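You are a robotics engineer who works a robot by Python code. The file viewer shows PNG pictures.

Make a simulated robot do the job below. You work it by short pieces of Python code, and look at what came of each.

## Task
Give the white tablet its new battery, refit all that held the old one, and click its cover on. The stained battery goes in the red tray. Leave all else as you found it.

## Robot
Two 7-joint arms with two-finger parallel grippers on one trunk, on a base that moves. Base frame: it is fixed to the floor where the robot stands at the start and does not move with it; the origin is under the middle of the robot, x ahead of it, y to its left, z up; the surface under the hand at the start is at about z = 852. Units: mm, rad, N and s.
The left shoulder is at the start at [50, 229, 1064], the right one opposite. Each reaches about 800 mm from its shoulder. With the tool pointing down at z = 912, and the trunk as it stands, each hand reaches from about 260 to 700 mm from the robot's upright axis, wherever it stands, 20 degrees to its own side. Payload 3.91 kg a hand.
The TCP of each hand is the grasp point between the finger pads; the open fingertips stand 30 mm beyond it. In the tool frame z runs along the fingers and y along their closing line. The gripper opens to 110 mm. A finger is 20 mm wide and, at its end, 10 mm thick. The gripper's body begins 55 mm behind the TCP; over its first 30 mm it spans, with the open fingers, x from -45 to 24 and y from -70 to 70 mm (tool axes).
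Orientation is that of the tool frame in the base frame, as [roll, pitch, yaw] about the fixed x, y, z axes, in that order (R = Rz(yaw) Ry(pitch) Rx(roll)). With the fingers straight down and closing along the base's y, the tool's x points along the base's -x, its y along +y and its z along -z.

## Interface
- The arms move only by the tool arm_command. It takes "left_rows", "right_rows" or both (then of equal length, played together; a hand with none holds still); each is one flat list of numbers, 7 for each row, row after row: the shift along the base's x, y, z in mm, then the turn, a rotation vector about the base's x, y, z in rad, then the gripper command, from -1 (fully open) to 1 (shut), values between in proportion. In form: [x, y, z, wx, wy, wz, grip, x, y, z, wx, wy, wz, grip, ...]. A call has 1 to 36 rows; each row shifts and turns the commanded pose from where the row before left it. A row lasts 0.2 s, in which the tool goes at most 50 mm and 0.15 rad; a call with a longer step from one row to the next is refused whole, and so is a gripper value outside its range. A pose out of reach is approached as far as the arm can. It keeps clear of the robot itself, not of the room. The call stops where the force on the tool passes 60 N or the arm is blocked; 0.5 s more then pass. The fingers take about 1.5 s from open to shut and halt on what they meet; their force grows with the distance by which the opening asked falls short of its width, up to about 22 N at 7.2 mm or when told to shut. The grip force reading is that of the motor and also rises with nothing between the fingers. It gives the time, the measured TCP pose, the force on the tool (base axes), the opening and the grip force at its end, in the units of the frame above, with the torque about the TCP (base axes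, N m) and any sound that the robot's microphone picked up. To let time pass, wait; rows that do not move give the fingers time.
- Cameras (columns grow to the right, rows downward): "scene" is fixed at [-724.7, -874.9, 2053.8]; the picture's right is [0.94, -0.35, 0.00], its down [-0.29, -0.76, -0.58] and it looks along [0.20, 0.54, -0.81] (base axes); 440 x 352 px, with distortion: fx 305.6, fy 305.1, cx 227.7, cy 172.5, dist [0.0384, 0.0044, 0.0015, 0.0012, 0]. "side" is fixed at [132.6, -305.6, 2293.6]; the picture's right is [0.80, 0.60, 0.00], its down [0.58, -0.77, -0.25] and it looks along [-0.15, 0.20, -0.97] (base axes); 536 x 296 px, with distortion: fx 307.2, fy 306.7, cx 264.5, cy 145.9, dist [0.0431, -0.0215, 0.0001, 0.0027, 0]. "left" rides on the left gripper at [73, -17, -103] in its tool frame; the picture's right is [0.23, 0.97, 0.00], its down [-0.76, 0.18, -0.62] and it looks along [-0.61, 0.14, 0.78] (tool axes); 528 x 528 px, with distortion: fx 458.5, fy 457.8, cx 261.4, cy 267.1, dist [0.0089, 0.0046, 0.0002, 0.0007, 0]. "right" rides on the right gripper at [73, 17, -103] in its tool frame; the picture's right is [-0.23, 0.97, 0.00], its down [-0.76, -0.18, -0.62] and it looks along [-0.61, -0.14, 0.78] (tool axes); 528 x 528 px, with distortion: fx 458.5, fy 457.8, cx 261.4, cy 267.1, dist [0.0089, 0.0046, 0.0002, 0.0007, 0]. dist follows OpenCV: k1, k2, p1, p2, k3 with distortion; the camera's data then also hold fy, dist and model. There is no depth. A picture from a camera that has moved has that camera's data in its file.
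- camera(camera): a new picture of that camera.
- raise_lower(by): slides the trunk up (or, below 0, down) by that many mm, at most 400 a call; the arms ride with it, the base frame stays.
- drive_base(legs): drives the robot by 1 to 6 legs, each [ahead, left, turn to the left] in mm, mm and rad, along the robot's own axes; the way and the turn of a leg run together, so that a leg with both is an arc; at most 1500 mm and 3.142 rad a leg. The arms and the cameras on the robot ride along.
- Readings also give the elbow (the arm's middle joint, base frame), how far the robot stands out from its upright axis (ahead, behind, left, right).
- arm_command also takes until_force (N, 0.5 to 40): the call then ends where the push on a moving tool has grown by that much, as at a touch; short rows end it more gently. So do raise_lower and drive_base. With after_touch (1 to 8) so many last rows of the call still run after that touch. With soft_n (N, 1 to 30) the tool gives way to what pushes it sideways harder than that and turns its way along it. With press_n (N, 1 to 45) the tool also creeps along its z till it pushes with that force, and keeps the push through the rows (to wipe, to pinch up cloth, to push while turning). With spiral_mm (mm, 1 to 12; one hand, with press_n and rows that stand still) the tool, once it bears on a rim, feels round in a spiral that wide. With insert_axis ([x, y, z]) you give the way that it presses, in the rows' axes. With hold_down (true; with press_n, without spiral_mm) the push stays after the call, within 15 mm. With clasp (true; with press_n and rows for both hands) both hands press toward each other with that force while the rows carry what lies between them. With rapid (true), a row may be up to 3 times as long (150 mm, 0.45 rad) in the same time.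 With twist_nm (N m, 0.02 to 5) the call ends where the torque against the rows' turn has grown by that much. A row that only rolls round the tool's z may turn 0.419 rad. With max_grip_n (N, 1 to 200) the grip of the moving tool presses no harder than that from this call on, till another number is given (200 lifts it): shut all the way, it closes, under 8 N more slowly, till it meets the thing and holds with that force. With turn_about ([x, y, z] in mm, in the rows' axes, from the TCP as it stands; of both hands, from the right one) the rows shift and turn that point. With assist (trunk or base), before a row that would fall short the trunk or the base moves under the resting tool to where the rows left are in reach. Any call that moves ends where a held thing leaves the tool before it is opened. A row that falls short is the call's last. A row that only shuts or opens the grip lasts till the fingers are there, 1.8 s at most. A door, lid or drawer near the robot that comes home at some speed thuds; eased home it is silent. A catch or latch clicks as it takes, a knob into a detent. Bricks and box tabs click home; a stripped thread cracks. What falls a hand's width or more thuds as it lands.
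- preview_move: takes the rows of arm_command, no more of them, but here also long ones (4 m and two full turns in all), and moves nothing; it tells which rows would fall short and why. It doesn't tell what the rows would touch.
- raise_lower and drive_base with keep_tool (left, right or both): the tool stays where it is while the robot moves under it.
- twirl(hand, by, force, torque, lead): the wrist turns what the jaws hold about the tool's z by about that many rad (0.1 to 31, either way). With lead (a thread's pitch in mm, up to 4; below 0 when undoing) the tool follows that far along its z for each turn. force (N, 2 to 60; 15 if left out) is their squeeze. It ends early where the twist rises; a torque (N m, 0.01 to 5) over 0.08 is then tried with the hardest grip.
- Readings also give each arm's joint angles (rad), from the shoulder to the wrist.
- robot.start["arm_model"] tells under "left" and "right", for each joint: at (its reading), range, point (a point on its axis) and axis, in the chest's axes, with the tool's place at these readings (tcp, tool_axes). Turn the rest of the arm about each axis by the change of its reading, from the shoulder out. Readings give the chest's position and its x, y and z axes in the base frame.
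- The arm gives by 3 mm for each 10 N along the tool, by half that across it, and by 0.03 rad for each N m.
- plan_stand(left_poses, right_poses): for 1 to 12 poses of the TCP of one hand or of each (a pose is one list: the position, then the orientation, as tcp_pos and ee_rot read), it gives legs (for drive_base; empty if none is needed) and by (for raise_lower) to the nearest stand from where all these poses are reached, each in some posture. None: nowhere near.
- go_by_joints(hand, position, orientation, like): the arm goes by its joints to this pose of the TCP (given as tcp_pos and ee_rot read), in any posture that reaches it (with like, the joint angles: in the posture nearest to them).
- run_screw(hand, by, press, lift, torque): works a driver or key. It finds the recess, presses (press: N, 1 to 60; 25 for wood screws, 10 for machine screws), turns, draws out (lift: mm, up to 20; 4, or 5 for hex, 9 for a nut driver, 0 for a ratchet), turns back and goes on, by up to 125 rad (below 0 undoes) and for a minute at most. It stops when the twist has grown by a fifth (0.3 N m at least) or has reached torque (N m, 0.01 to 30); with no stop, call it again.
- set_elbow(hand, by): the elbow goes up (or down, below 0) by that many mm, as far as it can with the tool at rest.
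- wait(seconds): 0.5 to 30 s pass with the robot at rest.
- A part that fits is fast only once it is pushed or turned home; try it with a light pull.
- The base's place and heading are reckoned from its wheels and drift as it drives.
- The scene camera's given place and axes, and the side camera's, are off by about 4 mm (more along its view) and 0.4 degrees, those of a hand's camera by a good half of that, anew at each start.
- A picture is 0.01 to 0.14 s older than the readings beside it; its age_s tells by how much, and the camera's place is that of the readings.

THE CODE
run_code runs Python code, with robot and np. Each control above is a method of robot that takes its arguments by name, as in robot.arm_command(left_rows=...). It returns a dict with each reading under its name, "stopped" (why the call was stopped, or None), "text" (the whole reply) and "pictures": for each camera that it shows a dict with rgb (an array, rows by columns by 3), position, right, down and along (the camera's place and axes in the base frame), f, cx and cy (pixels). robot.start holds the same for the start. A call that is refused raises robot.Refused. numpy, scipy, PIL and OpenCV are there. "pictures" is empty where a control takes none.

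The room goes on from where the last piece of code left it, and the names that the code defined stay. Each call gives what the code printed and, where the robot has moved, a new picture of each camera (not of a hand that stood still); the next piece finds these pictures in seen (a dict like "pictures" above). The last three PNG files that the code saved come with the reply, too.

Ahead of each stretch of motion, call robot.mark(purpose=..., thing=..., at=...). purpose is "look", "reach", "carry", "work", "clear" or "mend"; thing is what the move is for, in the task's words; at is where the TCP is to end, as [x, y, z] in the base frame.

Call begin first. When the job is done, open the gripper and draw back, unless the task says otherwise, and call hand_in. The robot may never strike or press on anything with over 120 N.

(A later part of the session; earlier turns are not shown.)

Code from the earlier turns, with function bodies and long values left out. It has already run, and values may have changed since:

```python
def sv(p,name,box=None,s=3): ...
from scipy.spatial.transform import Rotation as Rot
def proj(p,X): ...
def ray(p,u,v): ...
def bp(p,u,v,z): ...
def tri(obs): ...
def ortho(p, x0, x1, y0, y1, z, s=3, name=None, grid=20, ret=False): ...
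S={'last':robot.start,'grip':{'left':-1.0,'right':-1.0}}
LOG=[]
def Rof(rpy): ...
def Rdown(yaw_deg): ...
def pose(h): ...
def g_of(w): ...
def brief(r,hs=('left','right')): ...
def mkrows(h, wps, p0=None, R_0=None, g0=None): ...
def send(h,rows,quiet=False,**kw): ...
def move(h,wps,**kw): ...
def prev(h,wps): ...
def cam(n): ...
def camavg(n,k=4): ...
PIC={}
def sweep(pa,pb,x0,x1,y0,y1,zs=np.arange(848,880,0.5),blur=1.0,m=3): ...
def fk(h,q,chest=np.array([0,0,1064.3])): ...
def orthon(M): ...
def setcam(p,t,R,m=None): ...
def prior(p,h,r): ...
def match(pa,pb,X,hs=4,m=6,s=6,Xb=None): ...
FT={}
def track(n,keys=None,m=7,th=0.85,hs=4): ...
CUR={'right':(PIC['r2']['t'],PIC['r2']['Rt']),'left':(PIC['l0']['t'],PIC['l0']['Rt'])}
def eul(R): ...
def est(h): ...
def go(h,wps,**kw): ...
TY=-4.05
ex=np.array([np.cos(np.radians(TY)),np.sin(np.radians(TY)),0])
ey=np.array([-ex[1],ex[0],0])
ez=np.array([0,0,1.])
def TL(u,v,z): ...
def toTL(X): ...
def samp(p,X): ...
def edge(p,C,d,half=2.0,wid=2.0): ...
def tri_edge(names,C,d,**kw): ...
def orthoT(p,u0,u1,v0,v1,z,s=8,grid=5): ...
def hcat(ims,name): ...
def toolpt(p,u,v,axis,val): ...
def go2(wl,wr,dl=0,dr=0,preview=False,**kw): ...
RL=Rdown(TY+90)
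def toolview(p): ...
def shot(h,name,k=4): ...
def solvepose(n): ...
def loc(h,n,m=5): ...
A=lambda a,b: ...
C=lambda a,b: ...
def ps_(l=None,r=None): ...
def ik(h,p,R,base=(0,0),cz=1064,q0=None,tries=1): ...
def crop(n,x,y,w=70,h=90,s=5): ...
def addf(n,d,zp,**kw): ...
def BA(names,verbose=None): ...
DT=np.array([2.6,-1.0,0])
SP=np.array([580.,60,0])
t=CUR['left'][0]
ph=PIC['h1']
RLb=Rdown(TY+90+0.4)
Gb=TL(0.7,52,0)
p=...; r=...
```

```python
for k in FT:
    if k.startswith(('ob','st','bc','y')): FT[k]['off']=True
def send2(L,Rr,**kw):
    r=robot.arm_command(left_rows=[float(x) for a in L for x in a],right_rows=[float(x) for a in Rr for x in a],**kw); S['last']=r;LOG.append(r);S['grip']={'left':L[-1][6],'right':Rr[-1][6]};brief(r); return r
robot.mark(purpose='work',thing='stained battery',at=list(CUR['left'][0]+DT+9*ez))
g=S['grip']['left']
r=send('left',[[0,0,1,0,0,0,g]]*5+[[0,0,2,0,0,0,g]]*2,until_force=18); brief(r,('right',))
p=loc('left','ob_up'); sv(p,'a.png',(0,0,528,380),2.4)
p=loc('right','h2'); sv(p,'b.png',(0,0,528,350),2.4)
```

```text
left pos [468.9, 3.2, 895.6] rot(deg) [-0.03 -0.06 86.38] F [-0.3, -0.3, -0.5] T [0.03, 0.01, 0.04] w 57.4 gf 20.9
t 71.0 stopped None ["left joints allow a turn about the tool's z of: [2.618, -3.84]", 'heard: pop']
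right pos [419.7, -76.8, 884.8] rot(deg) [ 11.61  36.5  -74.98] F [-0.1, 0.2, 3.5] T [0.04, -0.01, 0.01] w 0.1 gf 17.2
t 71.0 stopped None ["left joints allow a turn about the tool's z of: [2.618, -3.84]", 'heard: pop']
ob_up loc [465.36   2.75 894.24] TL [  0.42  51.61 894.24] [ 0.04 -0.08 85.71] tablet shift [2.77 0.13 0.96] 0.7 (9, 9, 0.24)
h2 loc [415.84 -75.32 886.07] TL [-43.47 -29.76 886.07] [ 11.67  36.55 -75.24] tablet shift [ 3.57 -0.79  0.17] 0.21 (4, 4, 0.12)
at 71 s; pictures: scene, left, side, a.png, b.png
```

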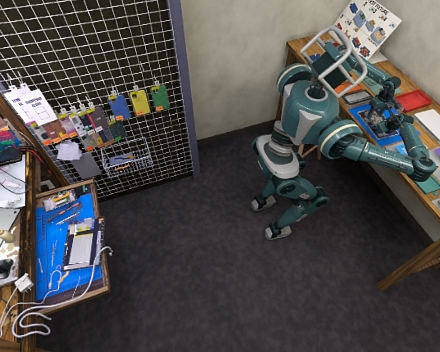

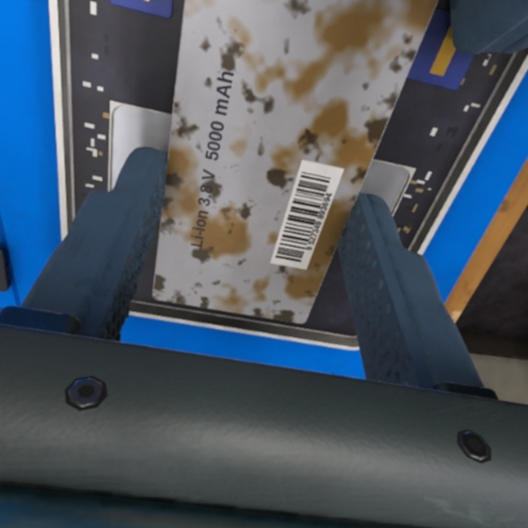

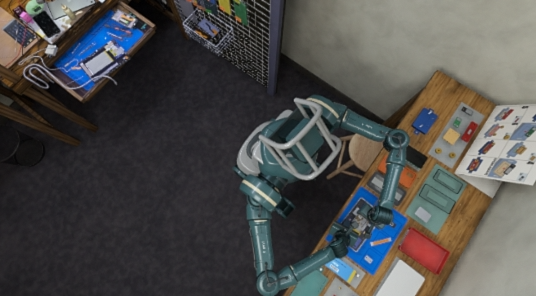

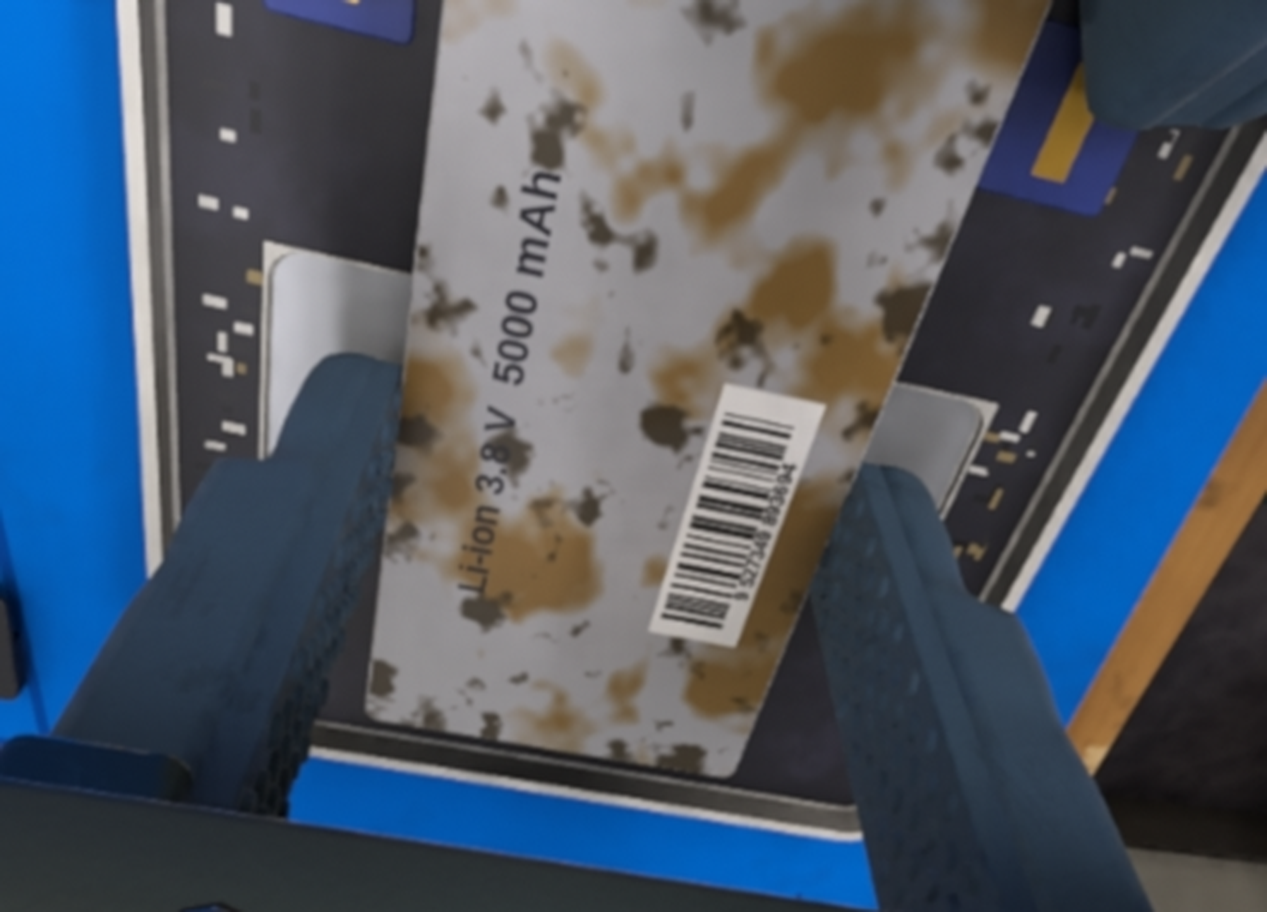

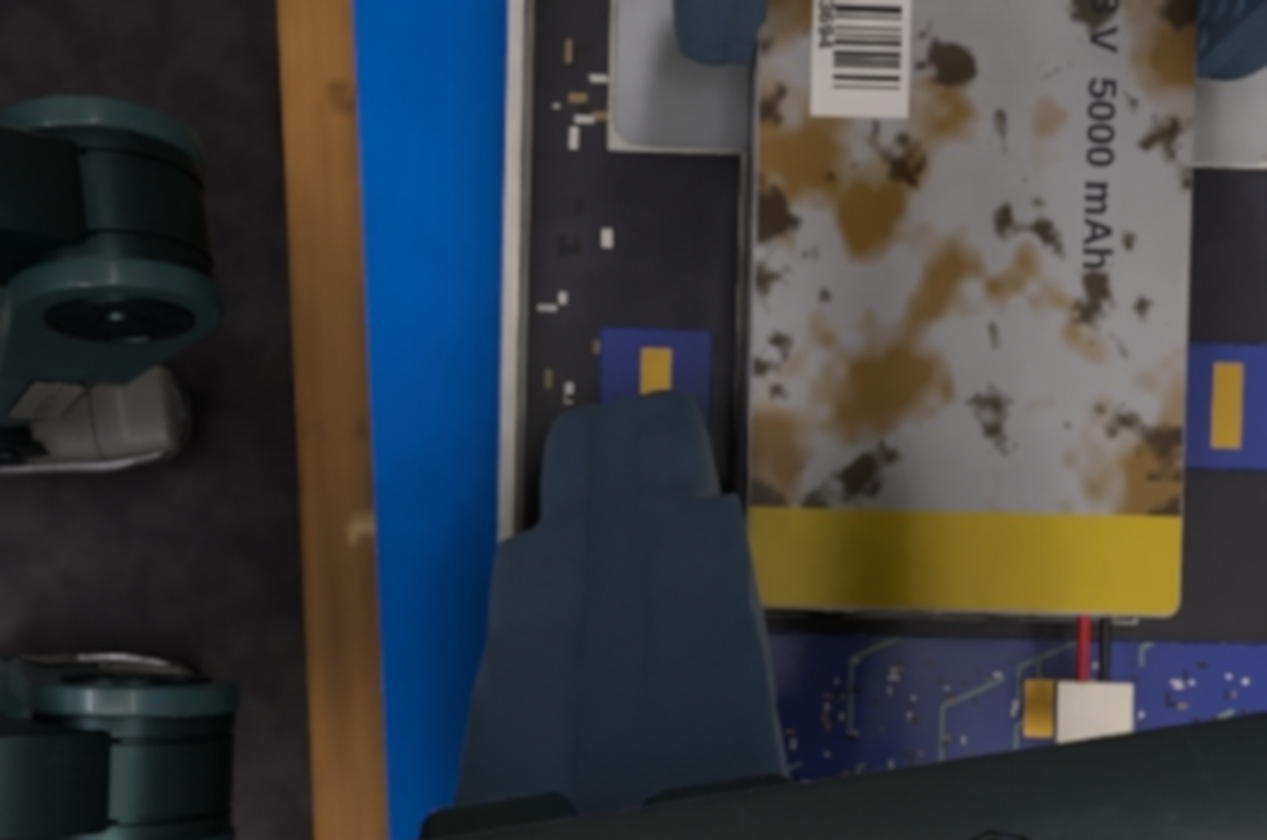

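```python
CUR['right']=est('right');CUR['left']=est('left'); tl=CUR['left'][0]; tr=CUR['right'][0]
wl=[(tl+[10,14,14],None,None,8),([552,122,948],Rdown(181),None,12)]
wr=[(tr+[-2,-10,16],None,None,7),([462,-228,945],Rdown(1),72,12)]
go2(wl,wr,preview=True)
robot.mark(purpose='carry',thing='stained battery',at=[716,35,948])
go2(wl,wr)
p=shot('right','nb1'); sv(p,'a.png',(0,0,528,350),2)
r=robot.drive_base(legs=[[162,-88,0]],keep_tool='right'); S['last']=r; LOG.append(r); print(r['text'])
```

```text
16 every row is in reach
left pos [551.0, 122.5, 946.6] rot(deg) [  -0.15   -0.06 -178.68] F [0.2, 0.0, -1.1] T [0.03, 0.03, 0.01] w 57.4 gf 20.8
right pos [459.5, -227.2, 940.4] rot(deg) [-0.03 -0.11  0.78] F [0.4, 0.2, 0.1] T [0.04, -0.03, 0.02] w 72.3 gf 0.0
t 74.8 stopped None ["left joints allow a turn about the tool's z of: [3.84, -2.094]", "right joints allow a turn about the tool's z of: [5.236, -0.698]"]
clock: 79.0
left_tcp_pos: [716.2, 33.8, 946.2]
left_ee_rot: [-3.14, 0.001, 0.019]
left_wrist_force: [-0.4, -0.9, -0.3]
left_wrist_torque: [-0.01, -0.02, 0.02]
left_grip_width: 57.4
left_grasp_force: 21.5
left_joint angles: [1.796, 0.396, -1.707, 1.244, -1.358, 1.595, 0.857]
left_elbow: [501.6, 241.7, 1121.6]
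right_tcp_pos: [462.6, -228.7, 941.3]
right_ee_rot: [-3.141, 0.002, -3.128]
right_wrist_force: [0.1, -0.1, 0.8]
right_wrist_torque: [0.02, -0.02, -0.01]
right_grip_width: 72.3
right_grasp_force: 0.1
right_joint angles: [1.852, 0.805, -1.581, 2.347, -1.299, 1.571, -1.614]
right_elbow: [436.4, -529.1, 1124.4]
trunk travel left (down, up): [-282.0, 221.0]
robot x, y, heading: [165.9, -84.9, 0.0]
stands out: [652.0, 295.0, 397.0, 497.0]
chest position: [164.0, -87.3, 1062.2]
chest axes: [[1.0, -0.0017, 0.0002], [0.0017, 1.0, -0.0001], [-0.0002, 0.0001, 1.0]]
at 79 s; pictures: scene, right, left, side, a.png
```

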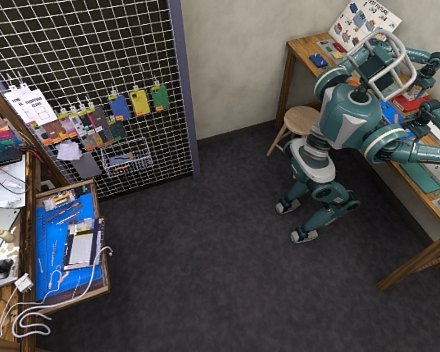

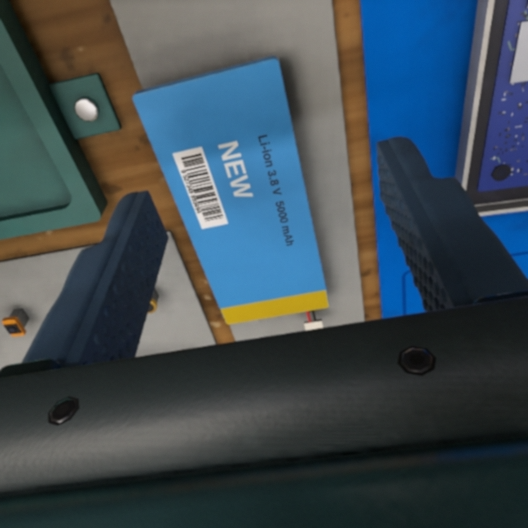

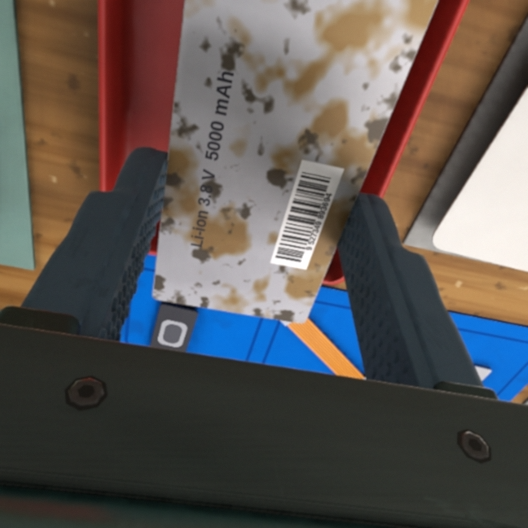

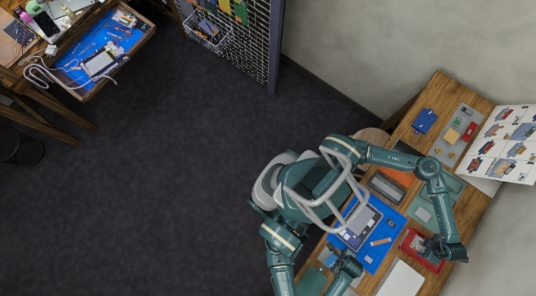

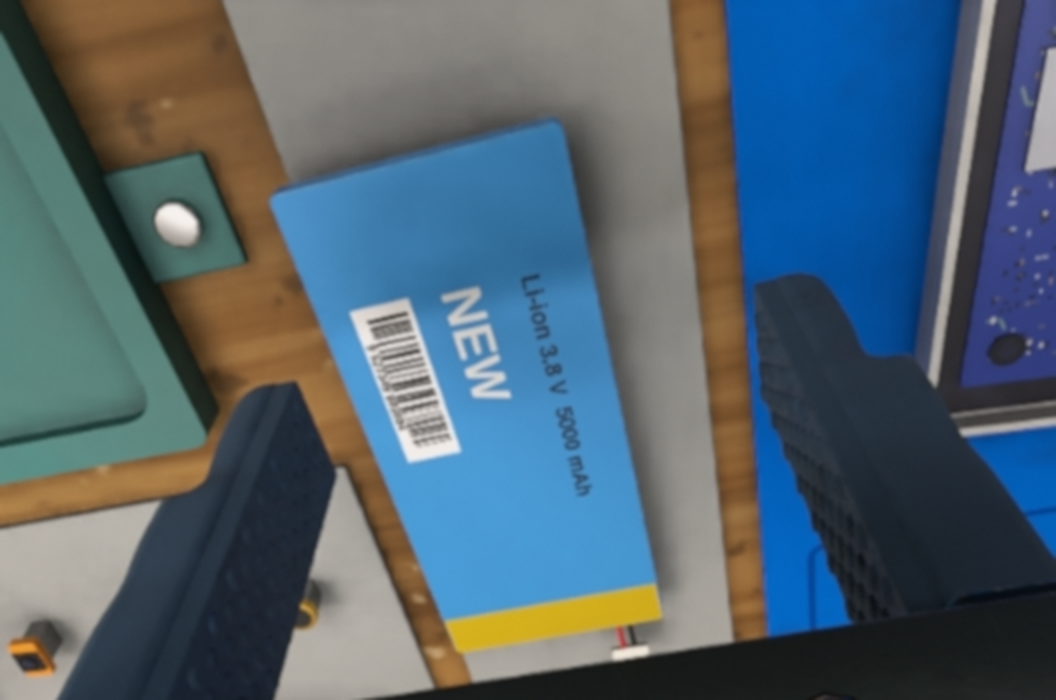

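```python
fk0=fk
def fk(h,q,chest=None):
    if chest is not None: return fk0(h,q,chest)
    r=S['last']; Q=Rot.from_matrix(orthon(np.array(r['chest axes']).T)); p,R=fk0(h,q,np.zeros(3)); return Q.apply(p)+np.array(r['chest position']),Q*R
pl=shot('left','tr0'); pr=shot('right','nb2')
print(pl['t'],eul(pl['Rt']),pr['t'],eul(pr['Rt']),PIC['nb1']['t'])
ortho(pl,540,800,-180,140,860,4,'a.png',20)
hcat([ortho(PIC[n],410,590,-290,-190,863,4.5,None,10) for n in['nb0','nb1','nb2']],'b.png')
ortho(camavg('side'),560,880,-200,160,870,3,'c.png',20)
for X in [(459,-252,863),(499,-252,863),(435,-212,863),(434,-268,863),(546,-212,863)]:
    X=np.array(X,float); o=[(PIC['nb0'],*proj(PIC['nb0'],X)[0])]
    for n in['r0','nb1']:
        m=match(PIC['nb0'],PIC[n],X,5,5)
        if m and m[1]>.85:o.append((PIC[n],*m[0]))
    print(tri(o), match(PIC['nb1'],PIC['nb2'],X,5,8))
```

```text
[716.41724414  33.03565748 945.53124072] [  -0.07   -0.11 -178.9 ] [ 462.51995541 -227.38324431  941.33559956] [ 0.01 -0.11  0.77] [ 459.90891416 -226.78107359  941.45329901]
(array([ 457.96588396, -251.56965711,  866.54910308]), [array([-0.6,  0.1]), array([0.7, 0.3]), array([-0.7, -0.6])]) (array([202.31608927, 140.66732071]), 0.995373547077179, array([ 460.28097348, -253.22889761,  863.        ]))
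(array([ 495.18836211, -250.64307664,  870.57770681]), [array([-0.4, -0.3]), array([0.5, 0.3]), array([-0.5, -0.2])]) (array([226.75030493, 219.23086855]), 0.9922165274620056, array([ 500.12714592, -253.30046286,  863.        ]))
Traceback (most recent call last):
  File "code40", line 16, in <module>
    print(tri(o), match(PIC['nb1'],PIC['nb2'],X,5,8))
          ~~~^^^
  File "code2", line 22, in tri
    X=np.linalg.solve(A,b)
numpy.linalg.LinAlgError: Singular matrix
at 79 s; pictures: a.png, b.png, c.png
```

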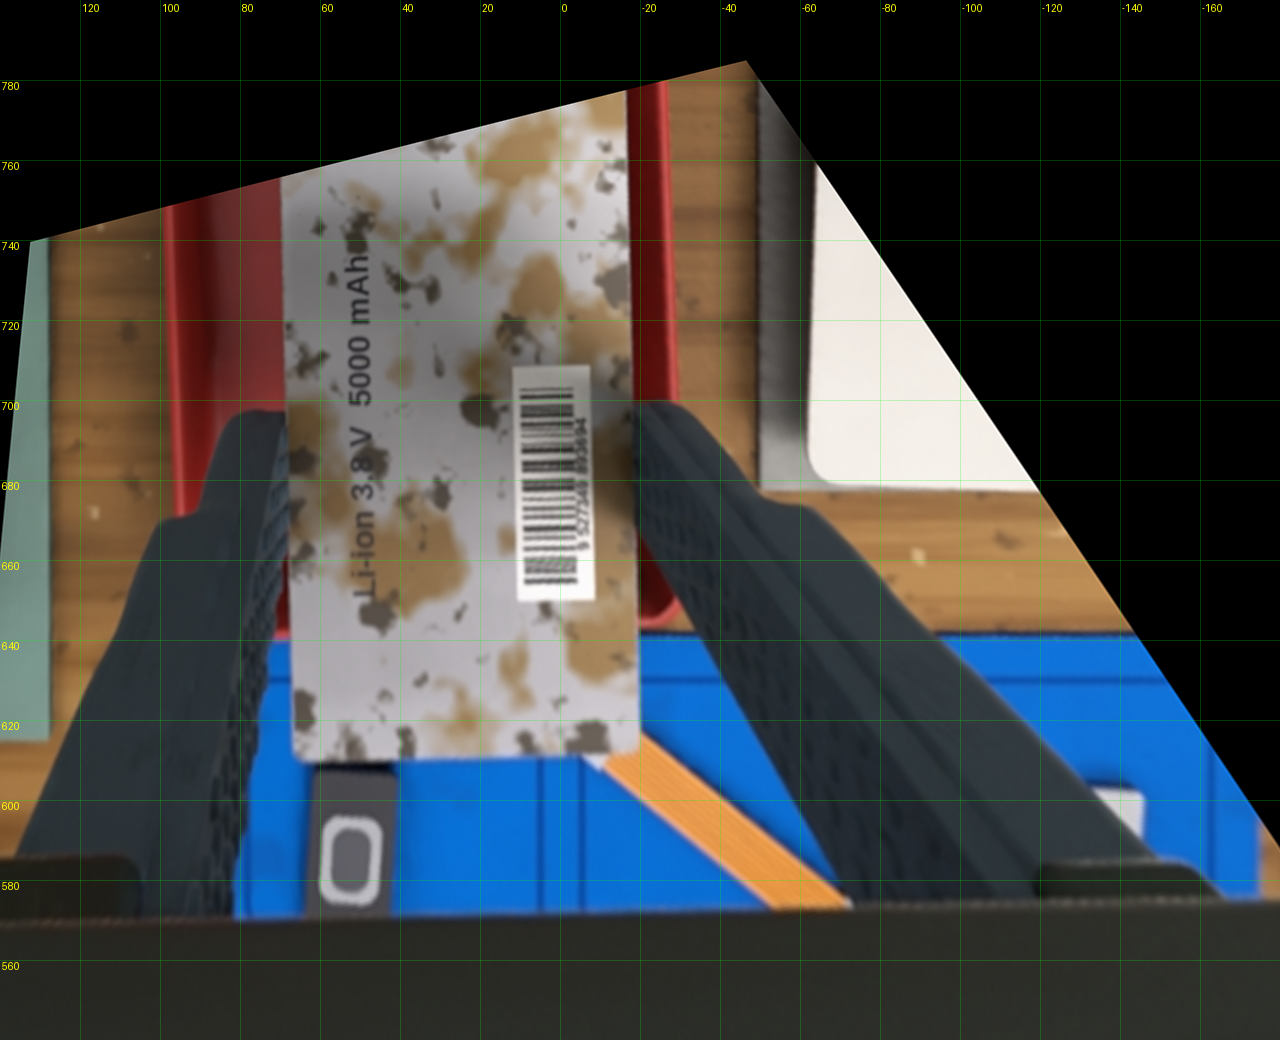

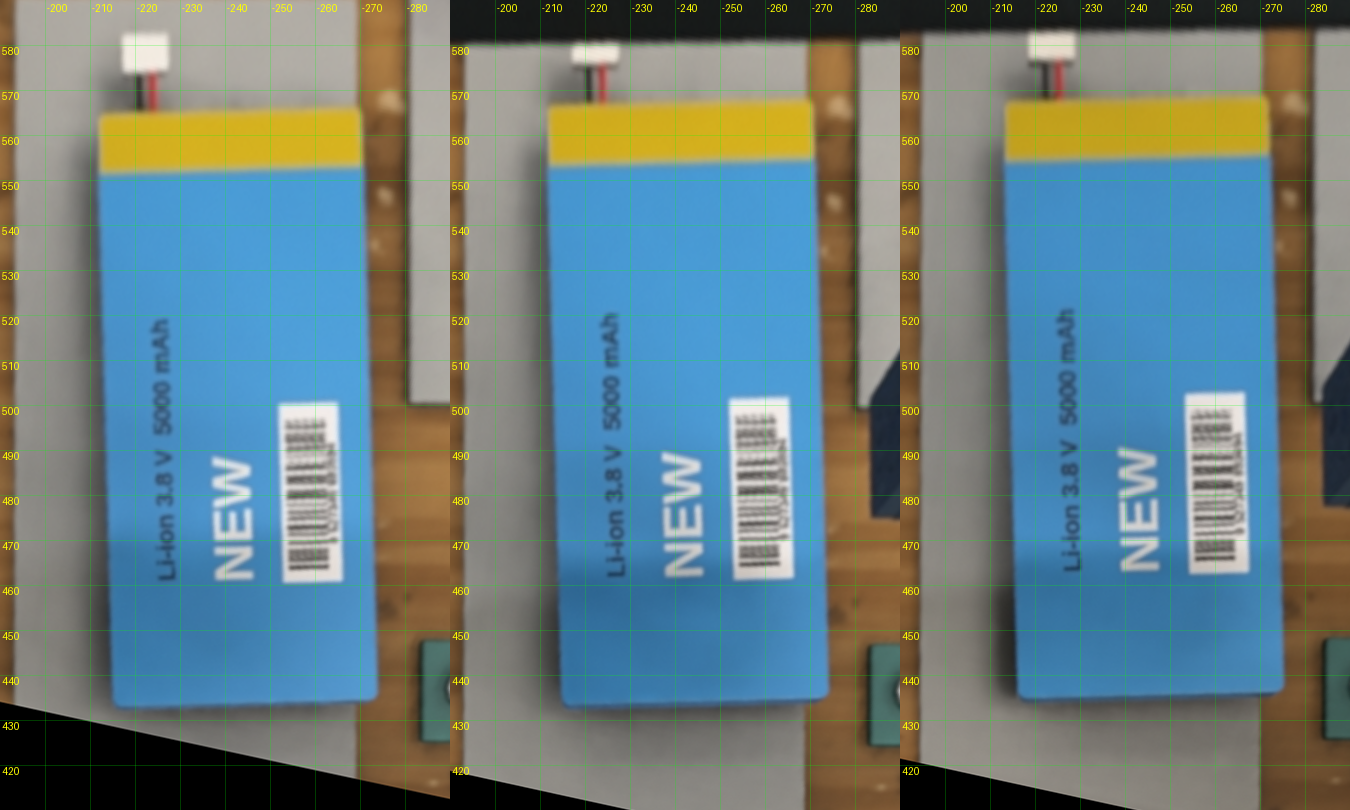

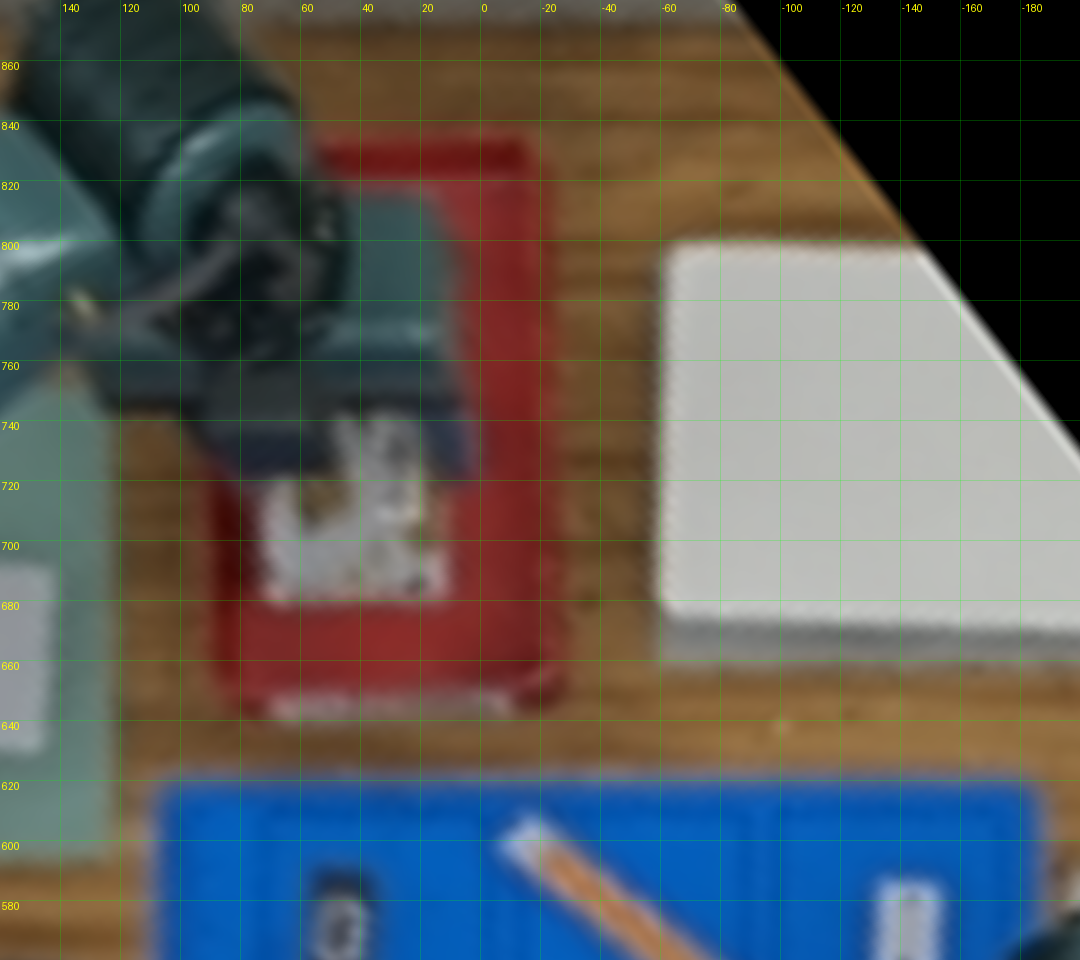

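```python
CUR['left']=(pl['t'],pl['Rt'])
TRY=np.array([718.,36.5,0])
robot.mark(purpose='carry',thing='stained battery',at=list(TRY+884*ez))
go('left',[(TRY+920*ez,None,None,13),(TRY+892*ez,None,None,10)])
r=go('left',[(CUR['left'][0]*[1,1,0]+878*ez,None,None,1.2)],until_force=2.5)
p=shot('left','tr1'); sv(p,'a.png',(0,0,528,380),2)
def rectfit(p,c,yaw,L,W,z,ss=None,ends=(1,-1),half=2.5,tt=(-20,-8)):
    a=np.array([np.cos(yaw),np.sin(yaw),0]); b=np.array([-a[1],a[0],0]); c=np.array([c[0],c[1],z]); ss=ss or [-50,-25,0,25,45]
    E={sg:[(edge(p,c+s*a+sg*W/2*b,b,half)-c)@b for s in ss] for sg in(1,-1)}
    mid=(np.array(E[1])+E[-1])/2; k=np.polyfit(ss,mid,1)
    En={sg:[(edge(p,c+sg*L/2*a+s*b,a,half)-c)@a for s in tt] for sg in ends}
    print('widths',np.round(np.array(E[1])-E[-1],2),'mid',np.round(mid,2),'ends',{k_:np.round(v,2) for k_,v in En.items()})
    return c+k[1]*b+np.mean([np.mean(En[sg])-sg*L/2 for sg in ends])*a,yaw+k[0]
print('old',[toTL(edge(PIC['rib0'],TL(u,-30.5,859.75),ey))[1] for u in(-20,0)],[toTL(edge(PIC['rib0'],TL(u,-17.5,859.75),ey))[1] for u in(-10,0)],[toTL(edge(PIC['ob0'],TL(u,98.4,859.75),ey))[1] for u in(-5,15)],[toTL(edge(PIC['rib0'],TL(u,-24,859.75),ex,1.5))[0] for u in(-28.3,29.3)])
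c,yw=rectfit(pr,(498.5,-243.5),0.022,128.9,57.8,867.8); print(c,np.degrees(yw))
```

```text
left pos [718.1, 36.6, 892.4] rot(deg) [  -0.09   -0.06 -178.91] F [0.3, 0.4, -2.0] T [0.01, 0.01, -0.02] w 57.4 gf 20.9
t 80.4 stopped None ["left joints allow a turn about the tool's z of: [3.84, -2.094]"]
left pos [718.9, 35.3, 883.2] rot(deg) [  -0.03    0.06 -178.91] F [0.7, 0.2, -0.4] T [-0.04, 0.02, 0.02] w 57.4 gf 21.3
t 83.2 stopped stopped in row 11 (left hand): the force on the tool changed by as much as was asked; the commanded pose now lies on the row's line, as far along as the tool got ["left joints allow a turn about the tool's z of: [3.84, -2.094]", "stopped in row 11 (left hand): the force on the tool changed by as much as was asked; the commanded pose now lies on the row's line, as far along as the tool got"]
old [np.float64(-31.9), np.float64(-31.9)] [np.float64(-18.7), np.float64(-18.7)] [np.float64(98.45), np.float64(98.4)] [np.float64(-28.7), np.float64(29.65)]
widths [57.8  57.8  57.75 57.9  57.9 ] mid [0.05 0.1  0.12 0.3  0.3 ] ends {1: array([64.6 , 64.55]), -1: array([-64.2 , -64.25])}
[ 498.67104363 -243.31826876  867.8       ] 1.4280749619885533
at 83 s; pictures: scene, left, side, a.png
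```

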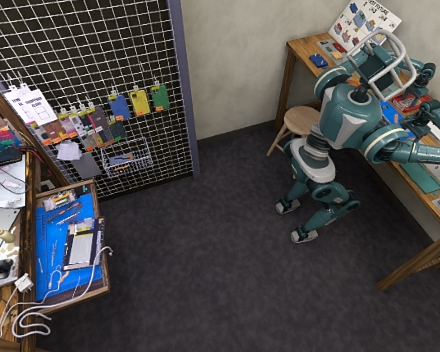

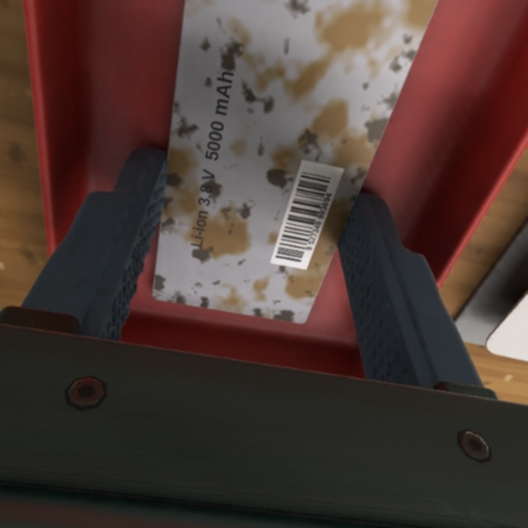

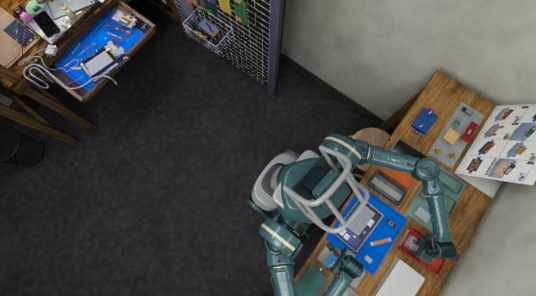

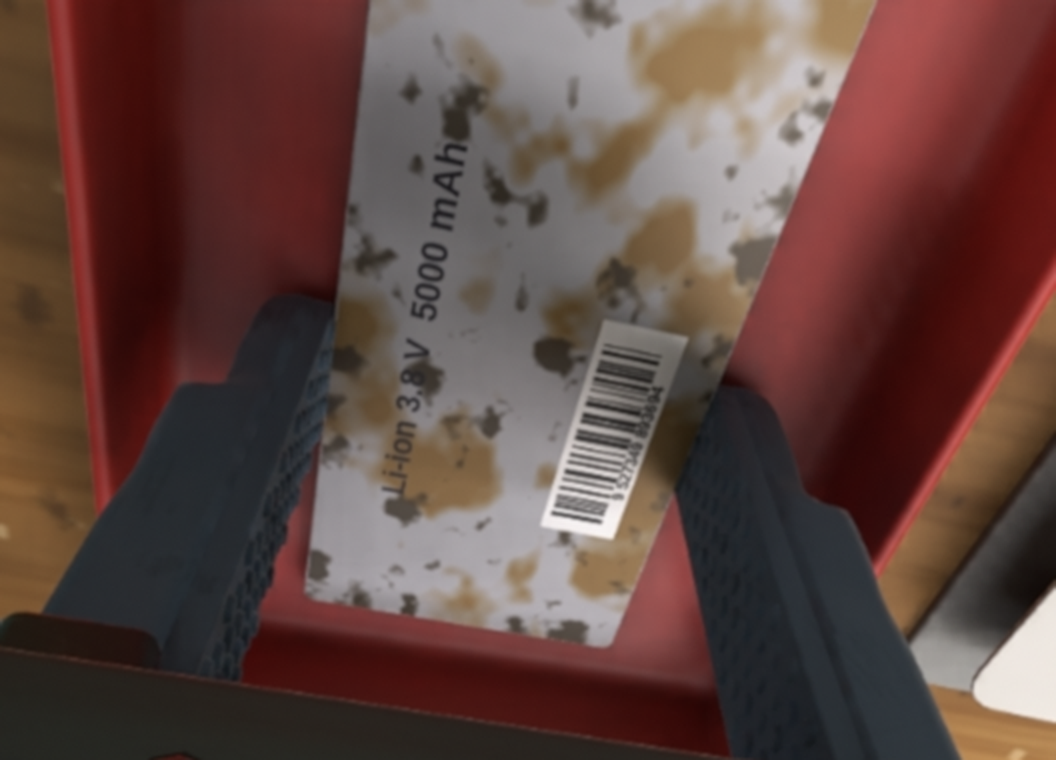

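```python
c,yw=rectfit(pr,(499.4,-243.5),0.025,129.7,58.2,866.6); print(c,np.degrees(yw))
a_=np.array([np.cos(yw),np.sin(yw),0]); Gn=c-17.7*a_; RN=Rdown(np.degrees(yw))
t=CUR['left'][0]; CUR['right']=(pr['t'],pr['Rt'])
robot.mark(purpose='clear',thing='stained battery',at=list(t+[0,0,60]))
go('left',[(t+0.3*ez,None,68,5),(t+0.6*ez,None,68,5),(t+1*ez,None,68,5),(t+60*ez,None,68,15)])
robot.mark(purpose='reach',thing='new battery',at=list(Gn+25.6*ez))
go('right',[(Gn+48*ez,RN,68,10),(Gn+38*ez,RN,68,5)])
p=shot('left','tr2'); sv(p,'a.png',(0,0,528,380),2)
p=shot('right','nb3'); CUR['right']=(p['t'],p['Rt']); print(p['t'],eul(p['Rt']))
ortho(p,410,590,-300,-180,866.6,6,'b.png',10)
c2,yw2=rectfit(p,c,yw,129.7,58.2,866.6,ss=[-58,-50,-40,-32,20,35],ends=(-1,),tt=(-15,0,15)); print(c2,np.degrees(yw2))
```

```text
widths [58.25 58.2  58.15 58.3  58.3 ] mid [-0.02 -0.05 -0.08 -0.   -0.  ] ends {1: array([64.8 , 64.85]), -1: array([-64.85, -64.85])}
[ 499.38824365 -243.52989594  866.6       ] 1.4557298572994448
left pos [717.9, 33.7, 943.2] rot(deg) [  -0.03   -0.06 -178.91] F [-0.3, 0.0, 0.3] T [-0.01, 0.0, -0.01] w 67.9 gf 0.0
t 85.2 stopped None ["left joints allow a turn about the tool's z of: [3.84, -2.094]"]
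right pos [480.3, -243.3, 904.6] rot(deg) [ 0.03 -0.11  1.24] F [0.1, -0.2, 0.1] T [0.0, 0.04, 0.01] w 69.5 gf 0.1
t 86.9 stopped None ["right joints allow a turn about the tool's z of: [4.712, -1.222]"]
[ 480.88360033 -243.22989006  904.27486664] [ 0.   -0.07  1.24]
widths [57.8  57.85 57.85 57.95 57.95 58.05] mid [0.75 0.78 0.77 0.82 0.87 0.88] ends {-1: array([-65.  , -65.05, -65.1 ])}
[ 499.16695951 -242.69489893  866.6       ] 1.5323205021216613
at 87 s; pictures: scene, right, left, side, a.png, b.png
```

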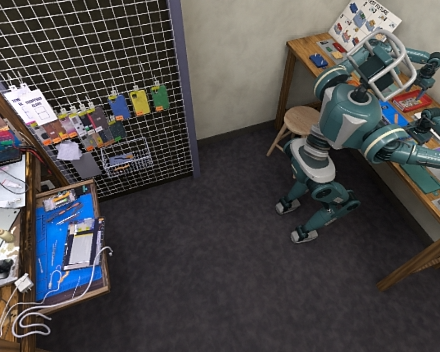

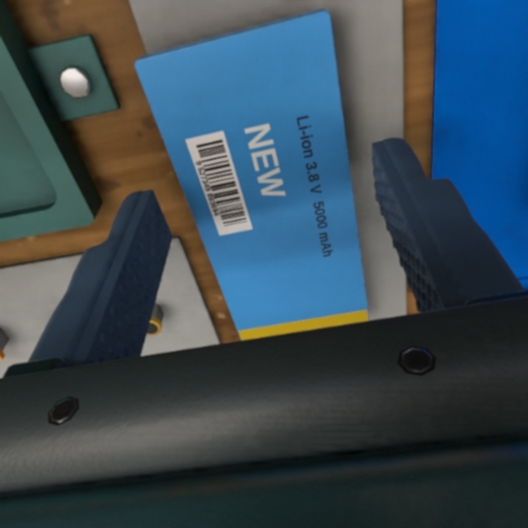

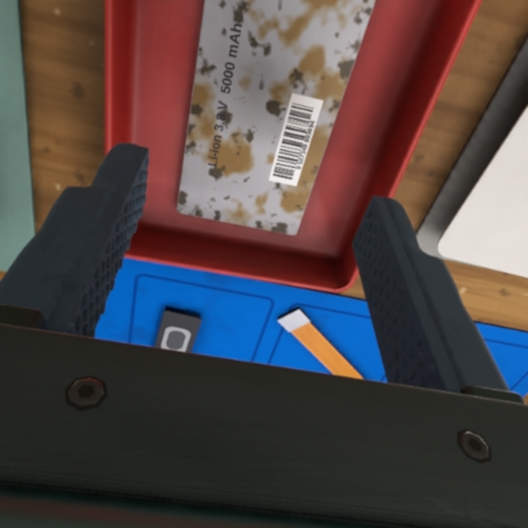

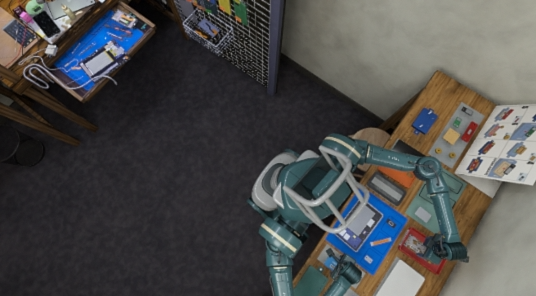

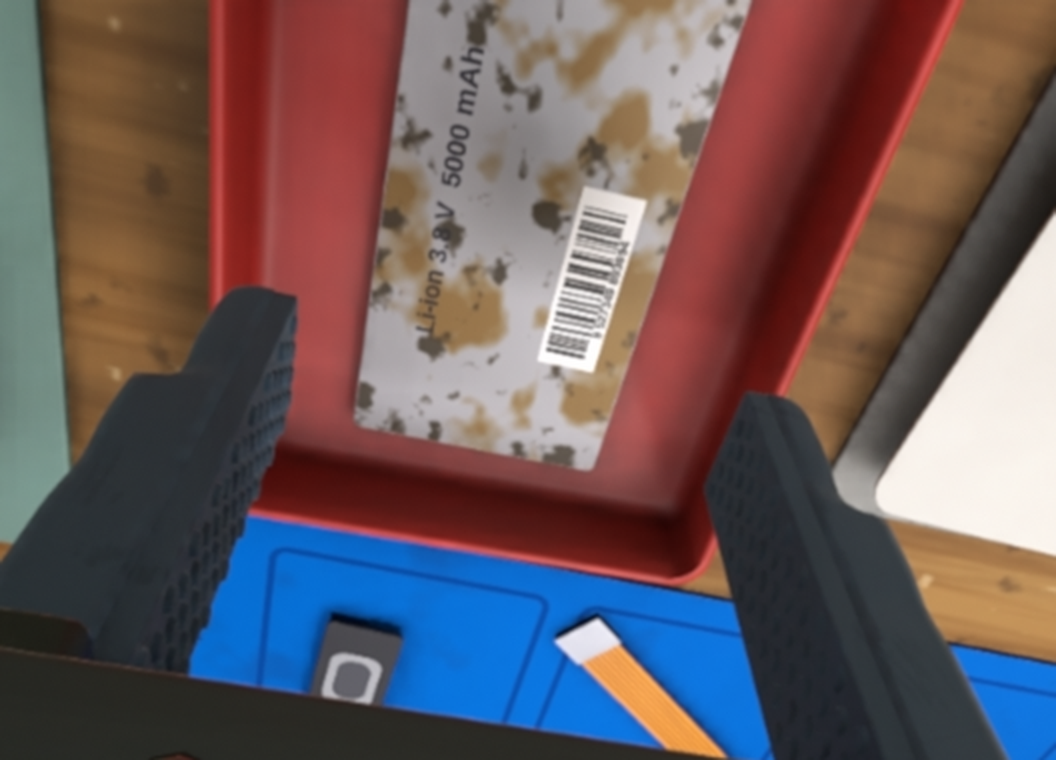

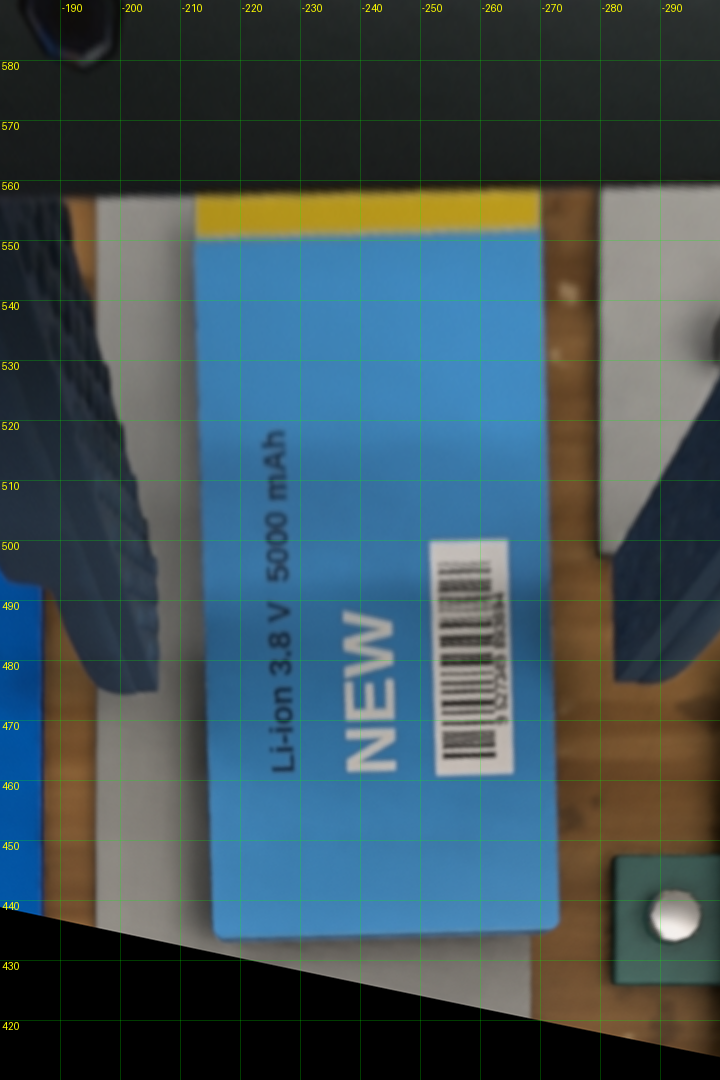

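```python
Gn=(c2-17.7*a_)*[1,1,0]+891.5*ez
robot.mark(purpose='reach',thing='new battery',at=list(Gn))
go('right',[(Gn,Rdown(1.5),None,3),(None,None,62,5),(None,None,58,5),(None,None,54,5),(None,None,48,5),(None,None,48,5)])
p=shot('right','nb_grip'); print(p['t'],eul(p['Rt']))
q=toolview(p)
ortho(q,-60,80,-60,60,-25.3,7,'b.png',10)
cb,yb=rectfit(q,(17.7,0),0,129.7,58.2,-25.3,ss=[-56,-50,-40,-34,20,35],ends=(-1,),tt=(-20,-10,0)); print(cb,np.degrees(yb))
```

```text
right pos [483.2, -244.5, 892.6] rot(deg) [ 0.03 -0.06  1.81] F [-0.2, 0.6, -0.2] T [-0.03, -0.01, 0.01] w 57.6 gf 21.0
t 89.5 stopped None ["right joints allow a turn about the tool's z of: [4.712, -1.222]"]
[ 482.93570593 -243.98353422  891.86871785] [-0.03 -0.06  1.71]
widths [58.2  58.25 58.2  58.3  58.25 58.25] mid [-0.05 -0.08 -0.1  -0.05 -0.13 -0.13] ends {-1: array([-65.7, -65.7, -65.7])}
[ 16.85        -0.10313308 -25.3       ] -0.042994056281879404
at 90 s; pictures: scene, right, side, b.png
```

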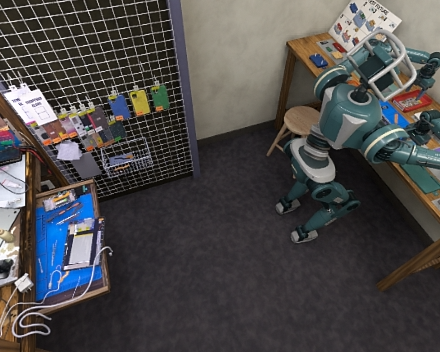

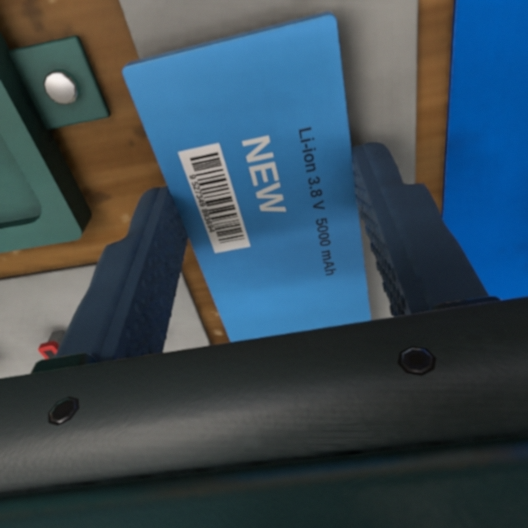

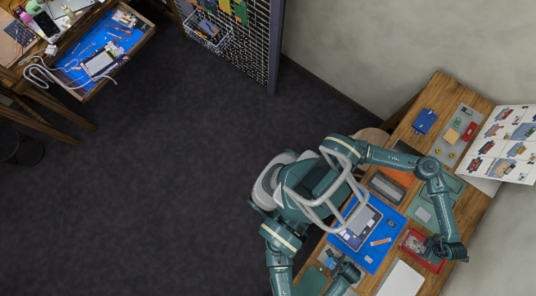

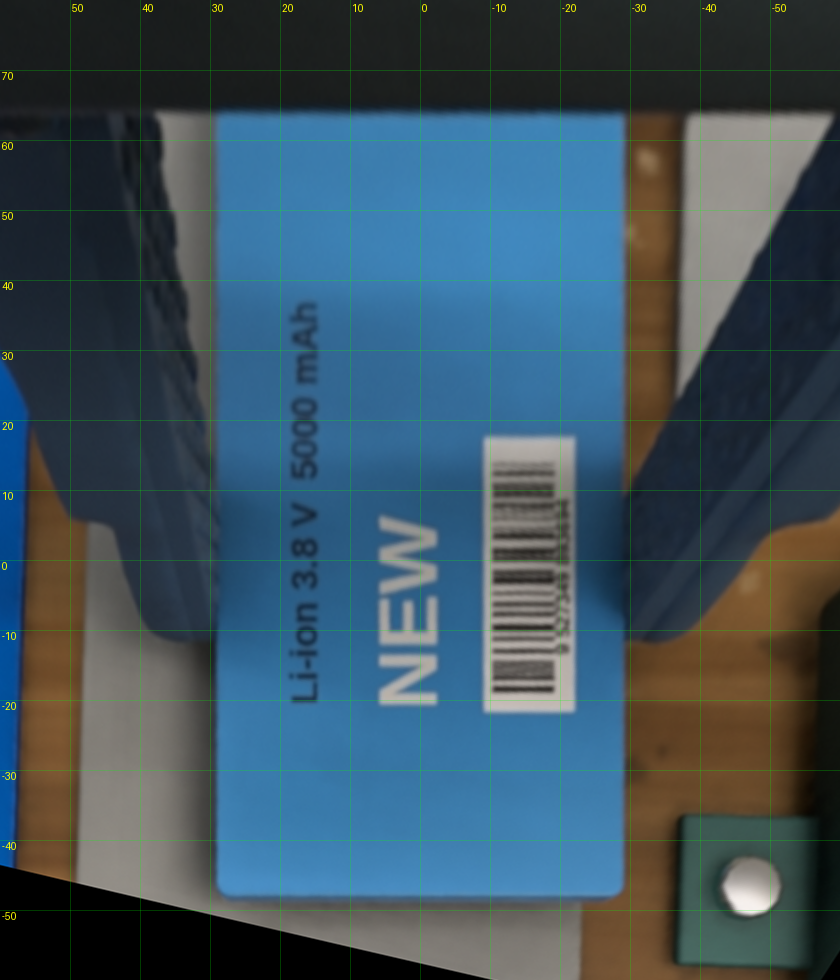

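```python
DT=np.array([4.2,-1.4,0]); RTb=Rdown(TY-90+0.45)
CUR['right']=(p['t'],p['Rt']); t=p['t']
Gb=TL(0.65,50.6,0)
w=[(t+8*ez,None,None,4),(t+[0,6,32],None,None,12),(Gb+DT+[0,-12,915],RTb,None,22),(Gb+DT+896*ez,RTb,None,7)]
rows=mkrows('right',w,*CUR['right']); txt=robot.preview_move(right_rows=[float(x) for a in rows for x in a])['text']; print(txt)
if 'every row' in txt:
    robot.mark(purpose='carry',thing='new battery',at=list(Gb+DT+885*ez))
    r=go('right',w); print(r['right_joint angles'])
    p=loc('right','nb4')
    sv(p,'a.png',(0,0,528,350),2.4)
    orthoT(p,-70,70,-20,130,856.6,8).save('b.png')
```

```text
every row is in reach
right pos [469.3, 1.2, 896.3] rot(deg) [ -0.15   0.11 -93.83] F [-0.5, 0.7, -0.9] T [0.01, -0.02, 0.01] w 57.6 gf 20.9
t 94.0 stopped None ["right joints allow a turn about the tool's z of: [3.316, -3.316]"]
[1.84, -0.021, -1.714, 1.806, -1.339, 1.367, 0.279]
nb4 loc [464.71   1.61 897.33] TL [ -0.15  50.42 897.33] [ -0.06   0.12 -93.82] tablet shift [ 4.94  0.31 -1.36] -0.01 (12, 13, 0.23)
at 94 s; pictures: scene, right, side, a.png, b.png
```

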